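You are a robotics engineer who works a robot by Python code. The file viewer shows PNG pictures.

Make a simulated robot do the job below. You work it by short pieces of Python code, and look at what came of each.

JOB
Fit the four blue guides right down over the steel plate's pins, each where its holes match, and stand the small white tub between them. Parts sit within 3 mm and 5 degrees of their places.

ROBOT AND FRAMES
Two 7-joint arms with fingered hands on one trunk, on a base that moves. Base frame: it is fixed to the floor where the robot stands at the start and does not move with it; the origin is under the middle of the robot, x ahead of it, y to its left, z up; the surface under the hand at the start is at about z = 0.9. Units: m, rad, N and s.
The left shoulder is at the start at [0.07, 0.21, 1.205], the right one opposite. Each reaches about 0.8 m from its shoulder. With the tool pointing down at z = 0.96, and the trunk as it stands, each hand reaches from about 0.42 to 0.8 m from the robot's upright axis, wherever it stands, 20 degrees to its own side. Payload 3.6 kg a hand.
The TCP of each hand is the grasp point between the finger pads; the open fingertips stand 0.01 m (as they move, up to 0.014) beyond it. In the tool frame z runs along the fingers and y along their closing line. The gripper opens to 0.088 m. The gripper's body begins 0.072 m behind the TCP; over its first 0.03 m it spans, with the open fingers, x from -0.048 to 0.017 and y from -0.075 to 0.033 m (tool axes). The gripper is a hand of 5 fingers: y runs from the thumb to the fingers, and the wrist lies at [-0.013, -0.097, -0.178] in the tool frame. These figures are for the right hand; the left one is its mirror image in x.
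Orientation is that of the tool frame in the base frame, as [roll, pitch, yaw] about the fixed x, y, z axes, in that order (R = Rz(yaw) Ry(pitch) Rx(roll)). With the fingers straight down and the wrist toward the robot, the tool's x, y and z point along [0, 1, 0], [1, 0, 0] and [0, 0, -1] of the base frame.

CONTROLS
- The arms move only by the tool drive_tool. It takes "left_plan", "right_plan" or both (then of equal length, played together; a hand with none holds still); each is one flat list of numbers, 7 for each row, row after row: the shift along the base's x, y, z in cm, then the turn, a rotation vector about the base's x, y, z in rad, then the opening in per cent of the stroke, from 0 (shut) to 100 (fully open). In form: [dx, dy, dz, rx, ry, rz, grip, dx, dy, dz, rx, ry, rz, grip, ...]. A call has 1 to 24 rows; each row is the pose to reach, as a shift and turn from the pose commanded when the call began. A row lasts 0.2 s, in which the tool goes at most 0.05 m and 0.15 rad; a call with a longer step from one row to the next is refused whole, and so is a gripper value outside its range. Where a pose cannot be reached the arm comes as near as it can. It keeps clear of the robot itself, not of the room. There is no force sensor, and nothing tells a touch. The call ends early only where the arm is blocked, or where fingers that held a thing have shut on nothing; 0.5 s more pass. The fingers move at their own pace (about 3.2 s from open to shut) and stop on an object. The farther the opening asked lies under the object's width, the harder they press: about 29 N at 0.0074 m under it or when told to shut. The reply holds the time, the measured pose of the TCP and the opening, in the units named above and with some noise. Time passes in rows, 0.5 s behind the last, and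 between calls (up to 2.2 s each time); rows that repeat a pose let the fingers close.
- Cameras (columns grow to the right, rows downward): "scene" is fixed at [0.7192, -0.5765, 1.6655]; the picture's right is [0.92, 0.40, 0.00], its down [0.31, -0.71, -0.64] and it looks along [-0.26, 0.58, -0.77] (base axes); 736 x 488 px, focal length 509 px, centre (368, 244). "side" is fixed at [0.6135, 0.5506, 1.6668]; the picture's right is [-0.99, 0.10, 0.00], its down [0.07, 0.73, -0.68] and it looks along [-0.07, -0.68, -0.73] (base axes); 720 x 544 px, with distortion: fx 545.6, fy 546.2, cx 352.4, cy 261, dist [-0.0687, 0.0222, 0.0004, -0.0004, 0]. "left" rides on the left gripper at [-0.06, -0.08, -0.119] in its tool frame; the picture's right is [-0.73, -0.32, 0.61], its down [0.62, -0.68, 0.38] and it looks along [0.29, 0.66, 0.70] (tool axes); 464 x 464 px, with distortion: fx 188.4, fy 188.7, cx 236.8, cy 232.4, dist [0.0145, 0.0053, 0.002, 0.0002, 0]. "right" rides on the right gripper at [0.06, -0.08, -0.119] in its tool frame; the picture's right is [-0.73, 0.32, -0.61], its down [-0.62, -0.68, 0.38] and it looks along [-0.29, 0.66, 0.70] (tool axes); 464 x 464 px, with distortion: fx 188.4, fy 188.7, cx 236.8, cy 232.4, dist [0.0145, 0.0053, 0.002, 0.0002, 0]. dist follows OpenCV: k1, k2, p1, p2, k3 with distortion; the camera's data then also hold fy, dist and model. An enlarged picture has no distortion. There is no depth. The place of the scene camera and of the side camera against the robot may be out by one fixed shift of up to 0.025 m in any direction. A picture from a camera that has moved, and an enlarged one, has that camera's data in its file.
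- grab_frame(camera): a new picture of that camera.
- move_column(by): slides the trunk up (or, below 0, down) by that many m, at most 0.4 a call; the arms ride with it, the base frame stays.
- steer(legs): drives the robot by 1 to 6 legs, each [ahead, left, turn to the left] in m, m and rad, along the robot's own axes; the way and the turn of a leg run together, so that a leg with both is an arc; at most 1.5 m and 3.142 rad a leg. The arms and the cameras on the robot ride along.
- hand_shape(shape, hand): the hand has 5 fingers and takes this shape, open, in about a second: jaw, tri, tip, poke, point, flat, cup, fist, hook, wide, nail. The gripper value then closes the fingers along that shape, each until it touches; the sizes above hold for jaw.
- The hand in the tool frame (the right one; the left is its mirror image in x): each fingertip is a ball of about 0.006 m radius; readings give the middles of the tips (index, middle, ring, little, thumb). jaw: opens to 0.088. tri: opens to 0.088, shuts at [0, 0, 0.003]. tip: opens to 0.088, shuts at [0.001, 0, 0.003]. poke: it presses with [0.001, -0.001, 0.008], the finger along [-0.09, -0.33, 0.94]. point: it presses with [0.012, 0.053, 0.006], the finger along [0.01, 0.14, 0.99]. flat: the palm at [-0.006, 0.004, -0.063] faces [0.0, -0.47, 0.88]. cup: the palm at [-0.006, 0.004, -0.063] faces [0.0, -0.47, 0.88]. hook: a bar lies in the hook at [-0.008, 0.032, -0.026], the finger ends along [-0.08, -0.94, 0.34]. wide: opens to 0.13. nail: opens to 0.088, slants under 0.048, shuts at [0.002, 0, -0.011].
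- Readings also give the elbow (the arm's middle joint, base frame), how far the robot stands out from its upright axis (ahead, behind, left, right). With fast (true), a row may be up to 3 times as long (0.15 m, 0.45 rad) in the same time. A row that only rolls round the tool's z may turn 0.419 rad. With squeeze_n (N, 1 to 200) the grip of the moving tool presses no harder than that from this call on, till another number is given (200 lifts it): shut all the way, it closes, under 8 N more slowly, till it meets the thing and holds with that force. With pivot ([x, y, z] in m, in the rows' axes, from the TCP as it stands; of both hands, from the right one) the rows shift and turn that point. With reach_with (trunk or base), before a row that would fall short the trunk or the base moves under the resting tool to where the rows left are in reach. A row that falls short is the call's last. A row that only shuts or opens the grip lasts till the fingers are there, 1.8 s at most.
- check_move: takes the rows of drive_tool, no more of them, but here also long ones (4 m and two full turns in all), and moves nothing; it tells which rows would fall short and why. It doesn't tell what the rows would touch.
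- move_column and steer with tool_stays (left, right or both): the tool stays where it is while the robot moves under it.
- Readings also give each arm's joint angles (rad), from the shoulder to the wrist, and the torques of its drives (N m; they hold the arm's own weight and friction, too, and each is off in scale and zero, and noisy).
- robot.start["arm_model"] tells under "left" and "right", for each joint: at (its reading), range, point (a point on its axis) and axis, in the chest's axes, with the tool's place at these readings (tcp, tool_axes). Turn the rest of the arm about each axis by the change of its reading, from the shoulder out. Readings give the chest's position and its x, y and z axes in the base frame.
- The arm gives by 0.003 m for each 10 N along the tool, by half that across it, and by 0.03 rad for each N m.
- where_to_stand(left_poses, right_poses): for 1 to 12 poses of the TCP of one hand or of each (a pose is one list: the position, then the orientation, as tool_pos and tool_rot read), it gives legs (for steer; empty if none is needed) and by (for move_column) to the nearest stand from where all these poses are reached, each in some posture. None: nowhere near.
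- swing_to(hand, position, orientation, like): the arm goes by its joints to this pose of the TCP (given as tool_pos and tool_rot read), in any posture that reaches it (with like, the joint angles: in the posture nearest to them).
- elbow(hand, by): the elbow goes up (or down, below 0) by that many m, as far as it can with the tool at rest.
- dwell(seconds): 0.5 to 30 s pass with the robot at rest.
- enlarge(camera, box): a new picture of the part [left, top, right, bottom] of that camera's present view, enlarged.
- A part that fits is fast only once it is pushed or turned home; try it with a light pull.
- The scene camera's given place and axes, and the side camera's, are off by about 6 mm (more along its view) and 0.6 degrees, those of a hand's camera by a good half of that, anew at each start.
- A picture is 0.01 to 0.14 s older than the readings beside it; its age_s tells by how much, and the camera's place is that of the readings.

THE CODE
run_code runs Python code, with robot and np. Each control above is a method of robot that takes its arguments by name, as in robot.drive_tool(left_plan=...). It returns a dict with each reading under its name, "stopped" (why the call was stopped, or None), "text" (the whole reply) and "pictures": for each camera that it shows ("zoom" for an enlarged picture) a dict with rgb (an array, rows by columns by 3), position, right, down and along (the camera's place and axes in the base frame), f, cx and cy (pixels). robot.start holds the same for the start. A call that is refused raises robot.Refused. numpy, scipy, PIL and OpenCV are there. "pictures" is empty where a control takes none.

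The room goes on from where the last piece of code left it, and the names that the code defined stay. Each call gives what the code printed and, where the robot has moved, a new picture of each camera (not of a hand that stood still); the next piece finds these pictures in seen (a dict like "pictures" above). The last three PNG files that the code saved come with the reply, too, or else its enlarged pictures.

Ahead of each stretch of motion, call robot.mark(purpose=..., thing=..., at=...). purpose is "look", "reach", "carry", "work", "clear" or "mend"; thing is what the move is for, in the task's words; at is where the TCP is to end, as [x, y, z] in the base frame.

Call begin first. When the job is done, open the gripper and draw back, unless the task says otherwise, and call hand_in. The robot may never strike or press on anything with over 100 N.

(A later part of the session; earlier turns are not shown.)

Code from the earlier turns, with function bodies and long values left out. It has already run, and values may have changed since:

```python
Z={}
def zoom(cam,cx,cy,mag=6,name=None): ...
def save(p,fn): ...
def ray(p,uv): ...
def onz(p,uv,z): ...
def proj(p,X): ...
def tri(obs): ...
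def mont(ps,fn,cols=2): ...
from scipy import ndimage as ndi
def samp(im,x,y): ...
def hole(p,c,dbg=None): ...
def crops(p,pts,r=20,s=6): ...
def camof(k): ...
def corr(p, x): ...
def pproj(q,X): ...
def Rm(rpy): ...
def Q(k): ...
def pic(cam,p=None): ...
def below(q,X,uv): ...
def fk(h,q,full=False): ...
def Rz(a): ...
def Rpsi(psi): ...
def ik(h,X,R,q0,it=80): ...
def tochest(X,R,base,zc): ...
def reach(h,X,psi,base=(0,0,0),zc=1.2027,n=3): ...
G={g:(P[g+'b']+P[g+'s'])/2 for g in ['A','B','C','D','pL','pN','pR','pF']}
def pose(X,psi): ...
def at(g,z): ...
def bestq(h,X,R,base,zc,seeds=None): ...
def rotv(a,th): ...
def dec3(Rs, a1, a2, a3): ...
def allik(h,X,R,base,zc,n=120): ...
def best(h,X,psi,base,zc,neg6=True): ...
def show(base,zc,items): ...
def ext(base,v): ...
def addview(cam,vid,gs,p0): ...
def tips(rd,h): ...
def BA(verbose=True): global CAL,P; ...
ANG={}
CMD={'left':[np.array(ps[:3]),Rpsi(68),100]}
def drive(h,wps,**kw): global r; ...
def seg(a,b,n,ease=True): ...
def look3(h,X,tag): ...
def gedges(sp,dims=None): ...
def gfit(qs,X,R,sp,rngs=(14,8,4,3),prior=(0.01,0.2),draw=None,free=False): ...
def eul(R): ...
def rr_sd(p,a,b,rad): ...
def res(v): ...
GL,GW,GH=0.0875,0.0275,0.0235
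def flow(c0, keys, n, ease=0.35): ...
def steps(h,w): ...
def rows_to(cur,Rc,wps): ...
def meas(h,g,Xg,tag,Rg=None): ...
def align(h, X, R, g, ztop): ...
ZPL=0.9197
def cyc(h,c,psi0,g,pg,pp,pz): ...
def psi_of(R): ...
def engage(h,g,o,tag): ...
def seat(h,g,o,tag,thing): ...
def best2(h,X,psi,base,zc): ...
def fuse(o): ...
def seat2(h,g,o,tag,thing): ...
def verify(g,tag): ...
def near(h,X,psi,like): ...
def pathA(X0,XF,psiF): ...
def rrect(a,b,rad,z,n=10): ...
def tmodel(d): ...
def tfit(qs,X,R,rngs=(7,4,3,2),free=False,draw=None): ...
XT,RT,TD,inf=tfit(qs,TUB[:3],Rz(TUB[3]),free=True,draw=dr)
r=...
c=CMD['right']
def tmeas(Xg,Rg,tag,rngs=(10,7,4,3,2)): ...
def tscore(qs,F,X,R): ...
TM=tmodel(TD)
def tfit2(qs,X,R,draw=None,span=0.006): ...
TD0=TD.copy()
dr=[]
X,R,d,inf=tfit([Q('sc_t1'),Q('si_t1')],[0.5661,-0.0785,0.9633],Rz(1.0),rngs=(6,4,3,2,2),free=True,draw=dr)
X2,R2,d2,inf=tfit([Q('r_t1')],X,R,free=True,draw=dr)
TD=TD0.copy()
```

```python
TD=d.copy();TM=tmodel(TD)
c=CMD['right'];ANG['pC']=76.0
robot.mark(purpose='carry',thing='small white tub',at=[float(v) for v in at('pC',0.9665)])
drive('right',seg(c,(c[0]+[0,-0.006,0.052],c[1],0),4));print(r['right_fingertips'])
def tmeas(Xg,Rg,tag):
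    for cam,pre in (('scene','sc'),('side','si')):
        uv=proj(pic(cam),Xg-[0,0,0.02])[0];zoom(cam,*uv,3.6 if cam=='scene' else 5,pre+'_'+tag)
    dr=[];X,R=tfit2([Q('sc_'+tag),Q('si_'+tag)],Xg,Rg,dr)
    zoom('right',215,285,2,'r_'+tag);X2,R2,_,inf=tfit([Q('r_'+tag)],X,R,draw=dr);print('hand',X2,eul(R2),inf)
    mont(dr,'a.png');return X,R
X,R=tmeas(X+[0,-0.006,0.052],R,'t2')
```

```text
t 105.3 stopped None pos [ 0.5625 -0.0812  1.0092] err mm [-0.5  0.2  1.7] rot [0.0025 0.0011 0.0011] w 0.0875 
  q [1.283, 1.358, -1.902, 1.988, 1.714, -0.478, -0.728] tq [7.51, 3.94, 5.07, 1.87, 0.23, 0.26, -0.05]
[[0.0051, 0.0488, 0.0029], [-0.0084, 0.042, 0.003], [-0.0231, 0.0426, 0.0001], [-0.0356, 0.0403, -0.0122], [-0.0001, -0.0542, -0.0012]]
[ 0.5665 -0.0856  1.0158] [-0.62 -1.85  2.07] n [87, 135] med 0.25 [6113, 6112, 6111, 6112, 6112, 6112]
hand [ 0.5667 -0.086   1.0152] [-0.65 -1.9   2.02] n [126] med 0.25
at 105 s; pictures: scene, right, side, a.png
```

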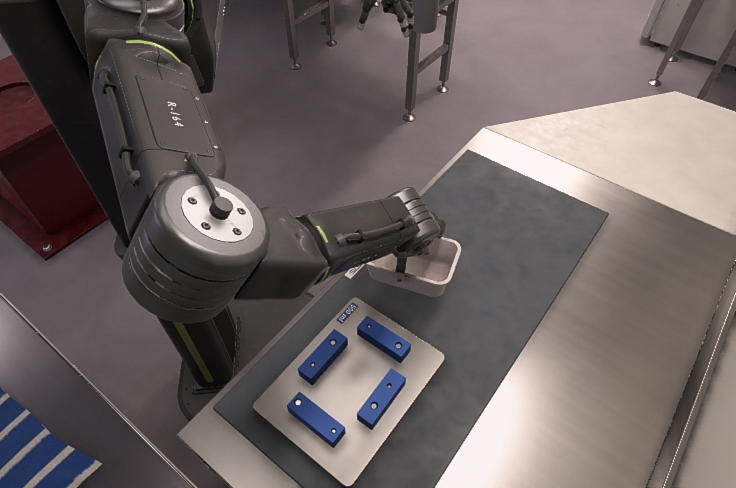

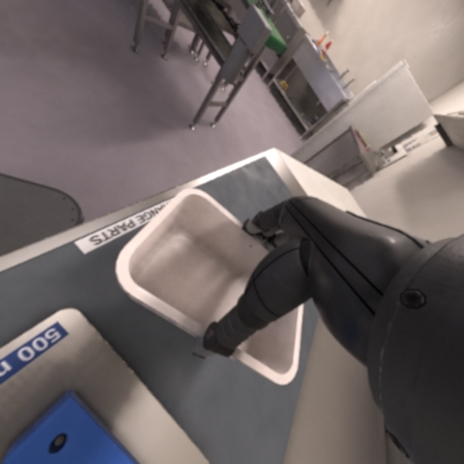

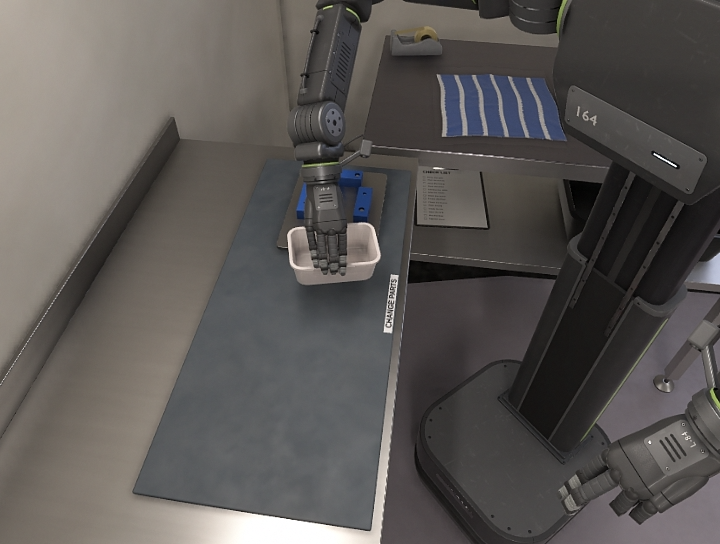

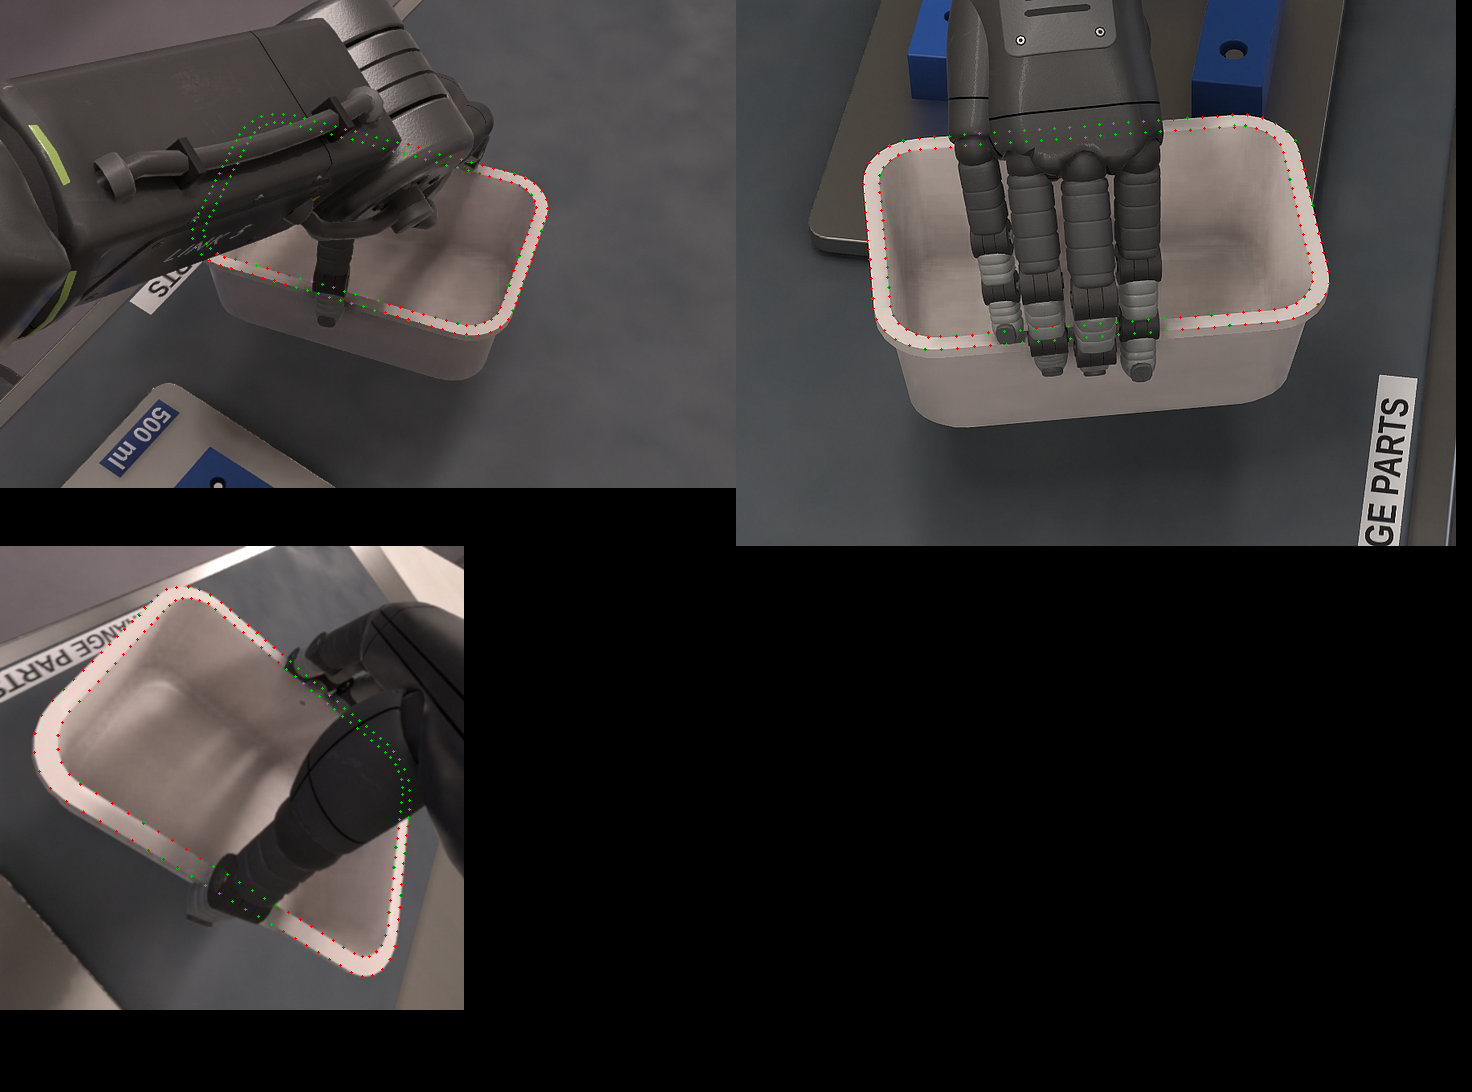

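```python
TH=0.0546
c=CMD['right'];a=align('right',X,R,'pC',ZPL+GH+0.007+TH)
w=seg(c,a,12);zs=np.interp(np.arange(1,13),[0,3,9,12],[c[0][2],c[0][2]+0.002,c[0][2]-0.002,a[0][2]])
w=[(np.r_[x[:2],z],R_,0) for (x,R_,_),z in zip(w,zs)];steps('right',w)
t=robot.check_move(right_plan=rows_to(c[0],c[1],w+[(a[0]-[0,0,0.032],a[1],0)]))['text'];print(t)
if t.startswith('every'):
    drive('right',w);print(r['right_fingertips'])
    X,R=tmeas(at('pC',ZPL+GH+0.007+TH),Rz(76),'t3');print((X-G['pC'])*1000)
```

```text
steps mm [10, 14, 17, 19, 20, 21, 21, 20, 19, 17, 14, 11]
steps rad [0.07, 0.09, 0.11, 0.12, 0.13, 0.13, 0.13, 0.13, 0.12, 0.11, 0.09, 0.07]
z [1.008, 1.009, 1.01, 1.009, 1.008, 1.008, 1.007, 1.006, 1.006, 1.003, 1.0, 0.997]
every row is in reach
right fingertips at the last pose, as now bent (base frame): [[0.496, -0.282, 0.962], [0.504, -0.27, 0.962], [0.507, -0.256, 0.964], [0.514, -0.244, 0.976], [0.596, -0.301, 0.965]]
t 108.3 stopped None pos [ 0.5446 -0.2884  0.9951] err mm [ 0.7 -0.  -1.5] rot [ 0.0002  0.0046 -0.0017] w 0.0874 
  q [1.152, 1.471, -1.789, 1.648, 1.988, -1.4, -2.372] tq [4.96, 5.3, 4.03, 0.65, 0.35, -0.43, 0.01]
[[0.0051, 0.0488, 0.0029], [-0.0084, 0.042, 0.003], [-0.0231, 0.0426, 0.0001], [-0.0367, 0.042, -0.0111], [-0.0001, -0.0542, -0.0012]]
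[ 0.5489 -0.2855  1.0034] [ 0.24 -0.38 75.69] n [73, 88] med 0.23 [4427, 4427, 4426, 4427, 2794, 4426]
hand [ 0.5494 -0.2853  1.0039] [ 0.24 -0.19 75.63] n [119] med 0.26
[-0.1284  0.4292 62.9733]
at 108 s; pictures: scene, right, side, a.png
```

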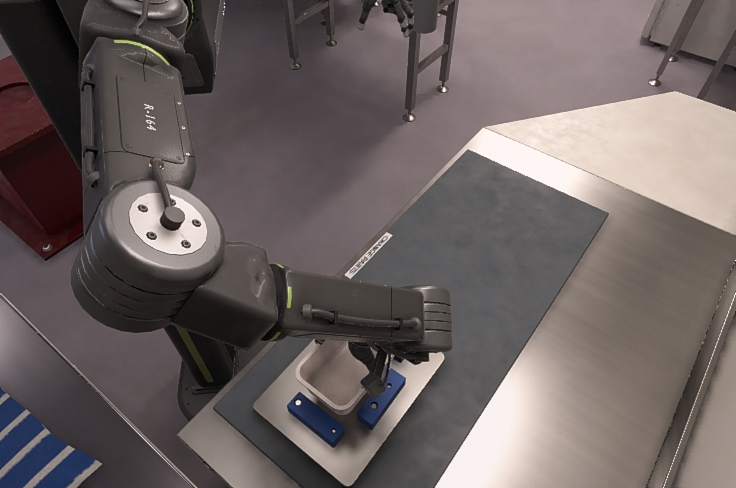

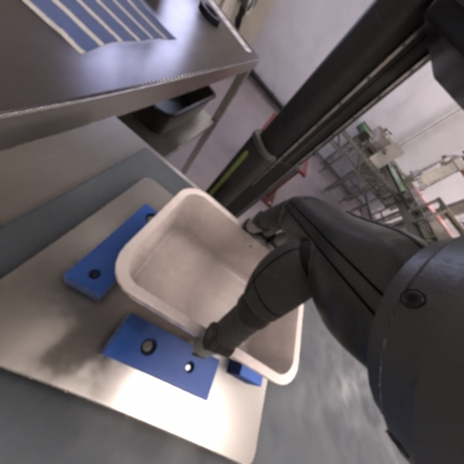

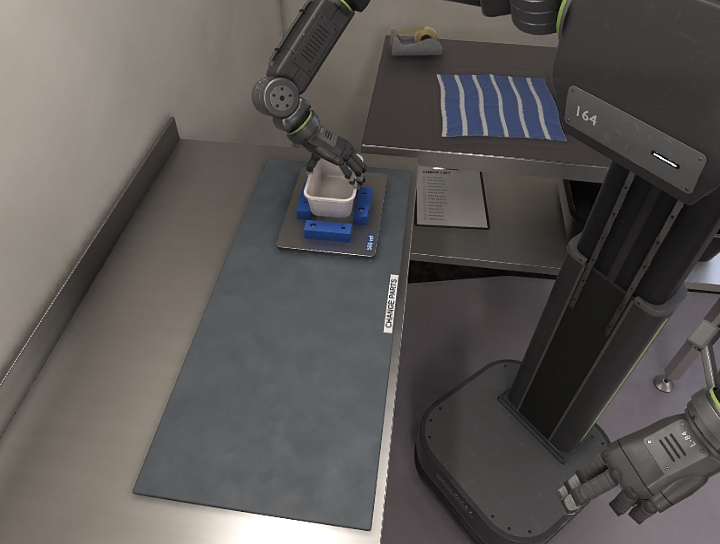

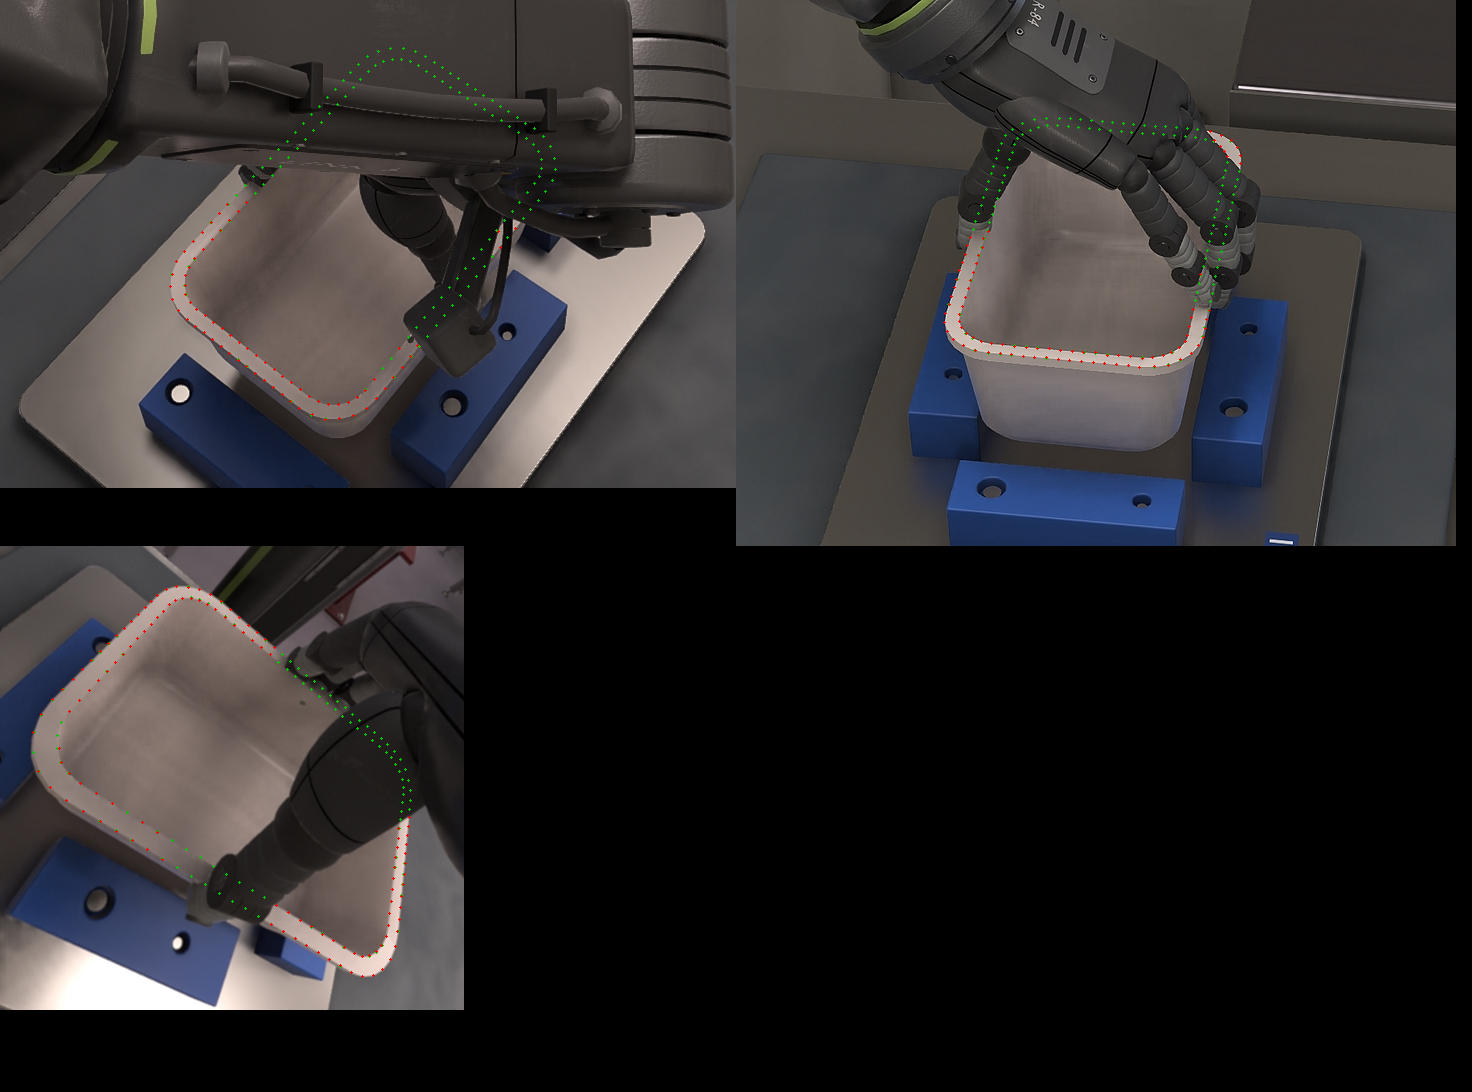

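```python
c=CMD['right'];e=np.array(r['right_tool_pos'])-c[0]
a=align('right',X-0.5*e,R,'pC',ZPL+TH-0.0005)
drive('right',seg(c,a,6));print(r['right_fingertips'])
X,R=tmeas(at('pC',ZPL+TH),Rz(76),'t4');print((X-at('pC',ZPL+TH))*1000)
```

```text
t 110.1 stopped None pos [ 0.5449 -0.2891  0.9676] err mm [ 0.5 -0.2  1.3] rot [-0.0015 -0.0012  0.0032] w 0.0874 
  q [1.196, 1.408, -1.923, 1.583, 2.002, -1.318, -2.414] tq [5.37, 4.72, 4.19, 0.28, 0.3, -0.45, -0.05]
[[0.0051, 0.0488, 0.0029], [-0.0084, 0.042, 0.003], [-0.0231, 0.0426, 0.0001], [-0.0367, 0.042, -0.0111], [-0.0001, -0.0542, -0.0012]]
[ 0.5494 -0.2859  0.9747] [-0.44 -0.03 76.33] n [72, 86] med 0.22 [4473, 4472, 4470, 4472, 4473, 4472]
hand [ 0.5506 -0.2857  0.9736] [-0.31  0.09 76.13] n [113] med 0.25
[0.3432 0.0821 0.3637]
at 110 s; pictures: scene, right, side, a.png
```

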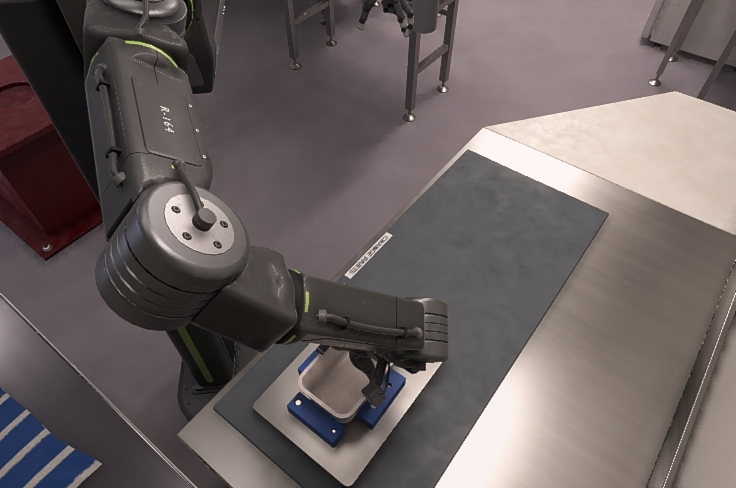

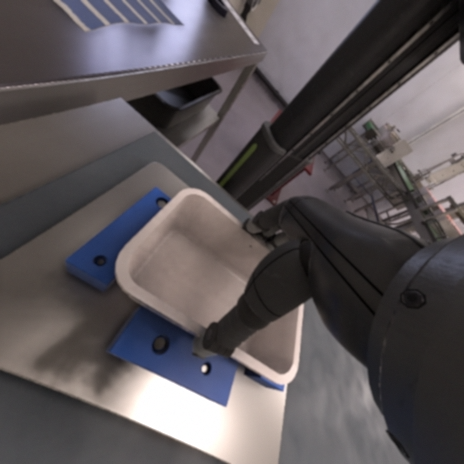

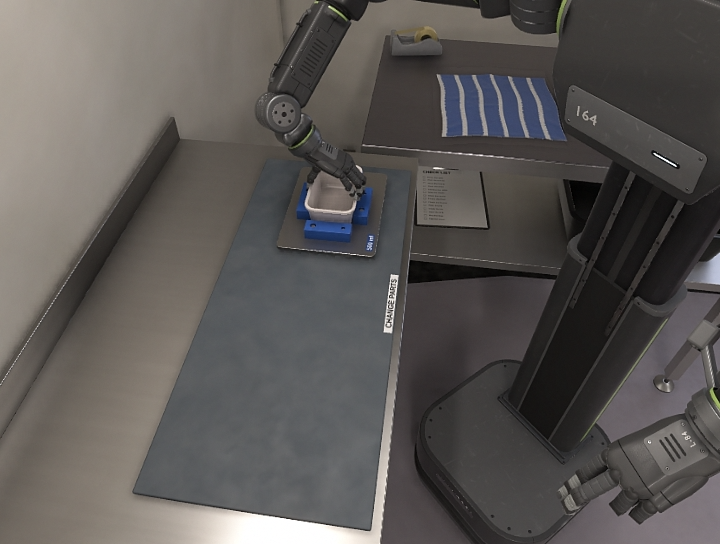

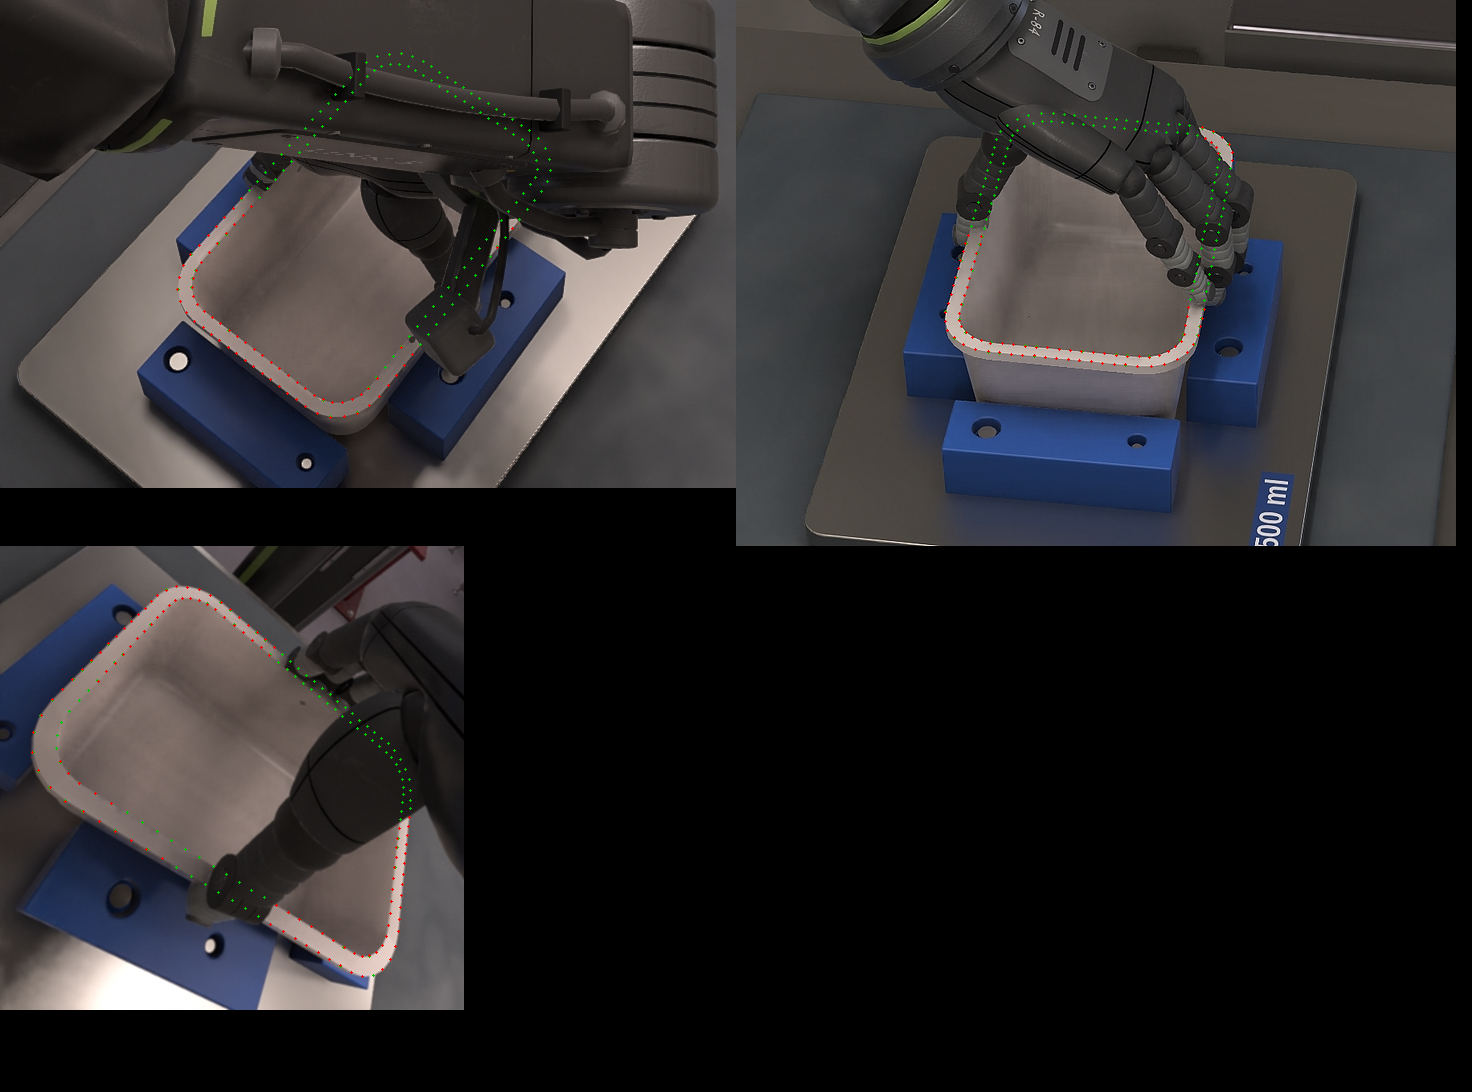

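```python
c=CMD['right'];PK=np.array([0.535,-0.21,1.13])
w=flow((c[0],166,100),[(2,c[0]+[0,0,0.03],166,100),(4,c[0]+[0,0.008,0.065],156,100),(11,PK,110,100)],11)
w[0]=(w[0][0],c[1],100)
t=robot.check_move(right_plan=rows_to(c[0],c[1],w))['text'];print(t);steps('right',w)
if t.startswith('every'):
    robot.mark(purpose='clear',thing='small white tub',at=[float(v) for v in PK])
    if drive('right',[(c[0],c[1],100)]) and r['right_gripper_width']>0.115:
        drive('right',w)
        zoom('scene',349,376,3.2,'sc_end');zoom('side',333,203,5,'si_end')
        X,R,d,inf=tfit([Q('sc_end'),Q('si_end')],at('pC',ZPL+TH),Rz(76),free=True);print('tub',(X-at('pC',ZPL+TH))*1000,eul(R),d,inf)
        for g in ('pL','pR','pN','pF'): verify(g,'e'+g)
        mont([Z['sc_end'],Z['si_end']],'a.png')
```

```text
every row is in reach
right fingertips at the last pose, as now bent (base frame): [[0.514, -0.167, 1.127], [0.529, -0.166, 1.127], [0.542, -0.162, 1.13], [0.555, -0.159, 1.142], [0.553, -0.261, 1.131]]
steps mm [14, 15, 17, 18, 16, 17, 17, 17, 17, 18, 18]
steps rad [0.0, 0.04, 0.06, 0.11, 0.1, 0.1, 0.11, 0.11, 0.12, 0.13, 0.13]
z [0.981, 0.996, 1.014, 1.031, 1.047, 1.062, 1.077, 1.092, 1.105, 1.118, 1.13]
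t 111.6 stopped None pos [ 0.545  -0.2891  0.9677] err mm [ 0.6 -0.2  1.4] rot [ 0.0007 -0.0007  0.0001] w 0.1288 
  q [1.194, 1.407, -1.922, 1.581, 2.005, -1.319, -2.416] tq [5.8, 5.17, 3.9, 0.23, 0.27, -0.42, -0.04]
t 114.5 stopped None pos [ 0.5345 -0.2089  1.1312] err mm [-0.5  1.1  1.2] rot [0.0014 0.0037 0.0005] w 0.1288 
  q [1.421, 1.826, -1.682, 2.107, 2.122, -1.105, -1.344] tq [2.84, 2.9, 4.94, 0.76, 0.5, 0.15, -0.08]
tub [ 1.4845  0.0481 -0.066 ] [ 0.03 -0.05 76.75] [0.0741 0.0492 0.0205 0.0055] n [179, 179] med 0.24
pL d mm [ 0.08  0.21 -0.32] [-1.21 -0.    0.58] n [51, 112] med 0.25
pR d mm [-0.2  -0.32 -0.42] [-0.    0.54 -0.22] n [143, 20] med 0.30
pN d mm [ 0.29 -0.13 -0.35] [-0.24  0.06  0.04] n [58, 143] med 0.40
pF d mm [ 0.58  0.45 -0.2 ] [-1.98 -0.18  0.75] n [103, 67] med 0.46
at 114 s; pictures: scene, right, side, a.png
```

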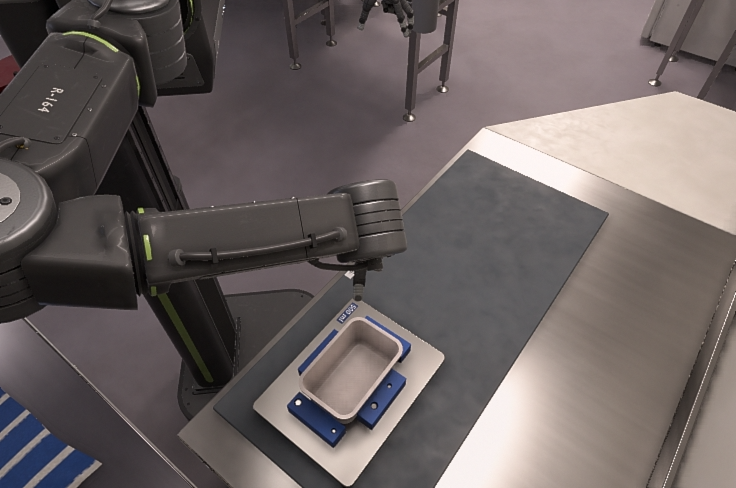

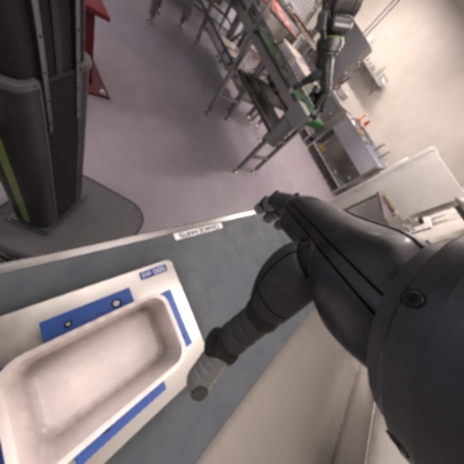

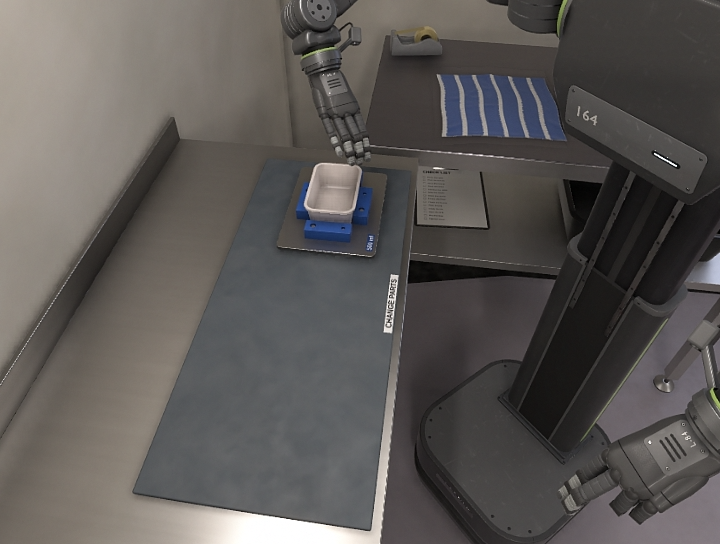

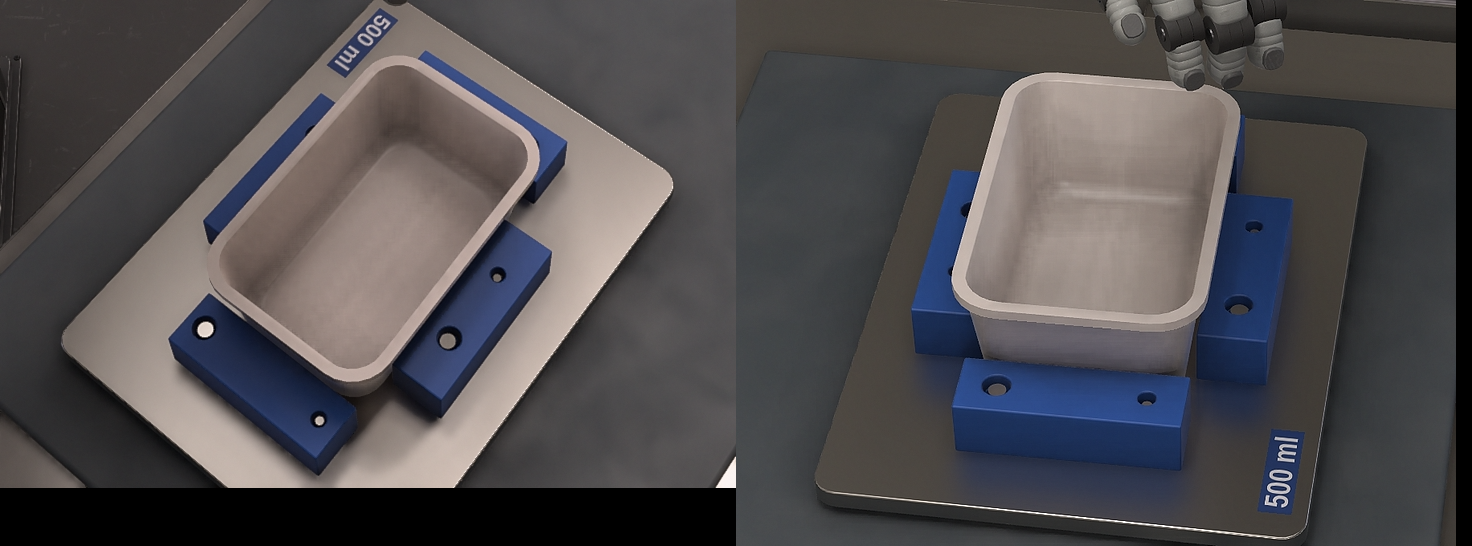

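Request:
hand_in()

```text
Handed in.
```

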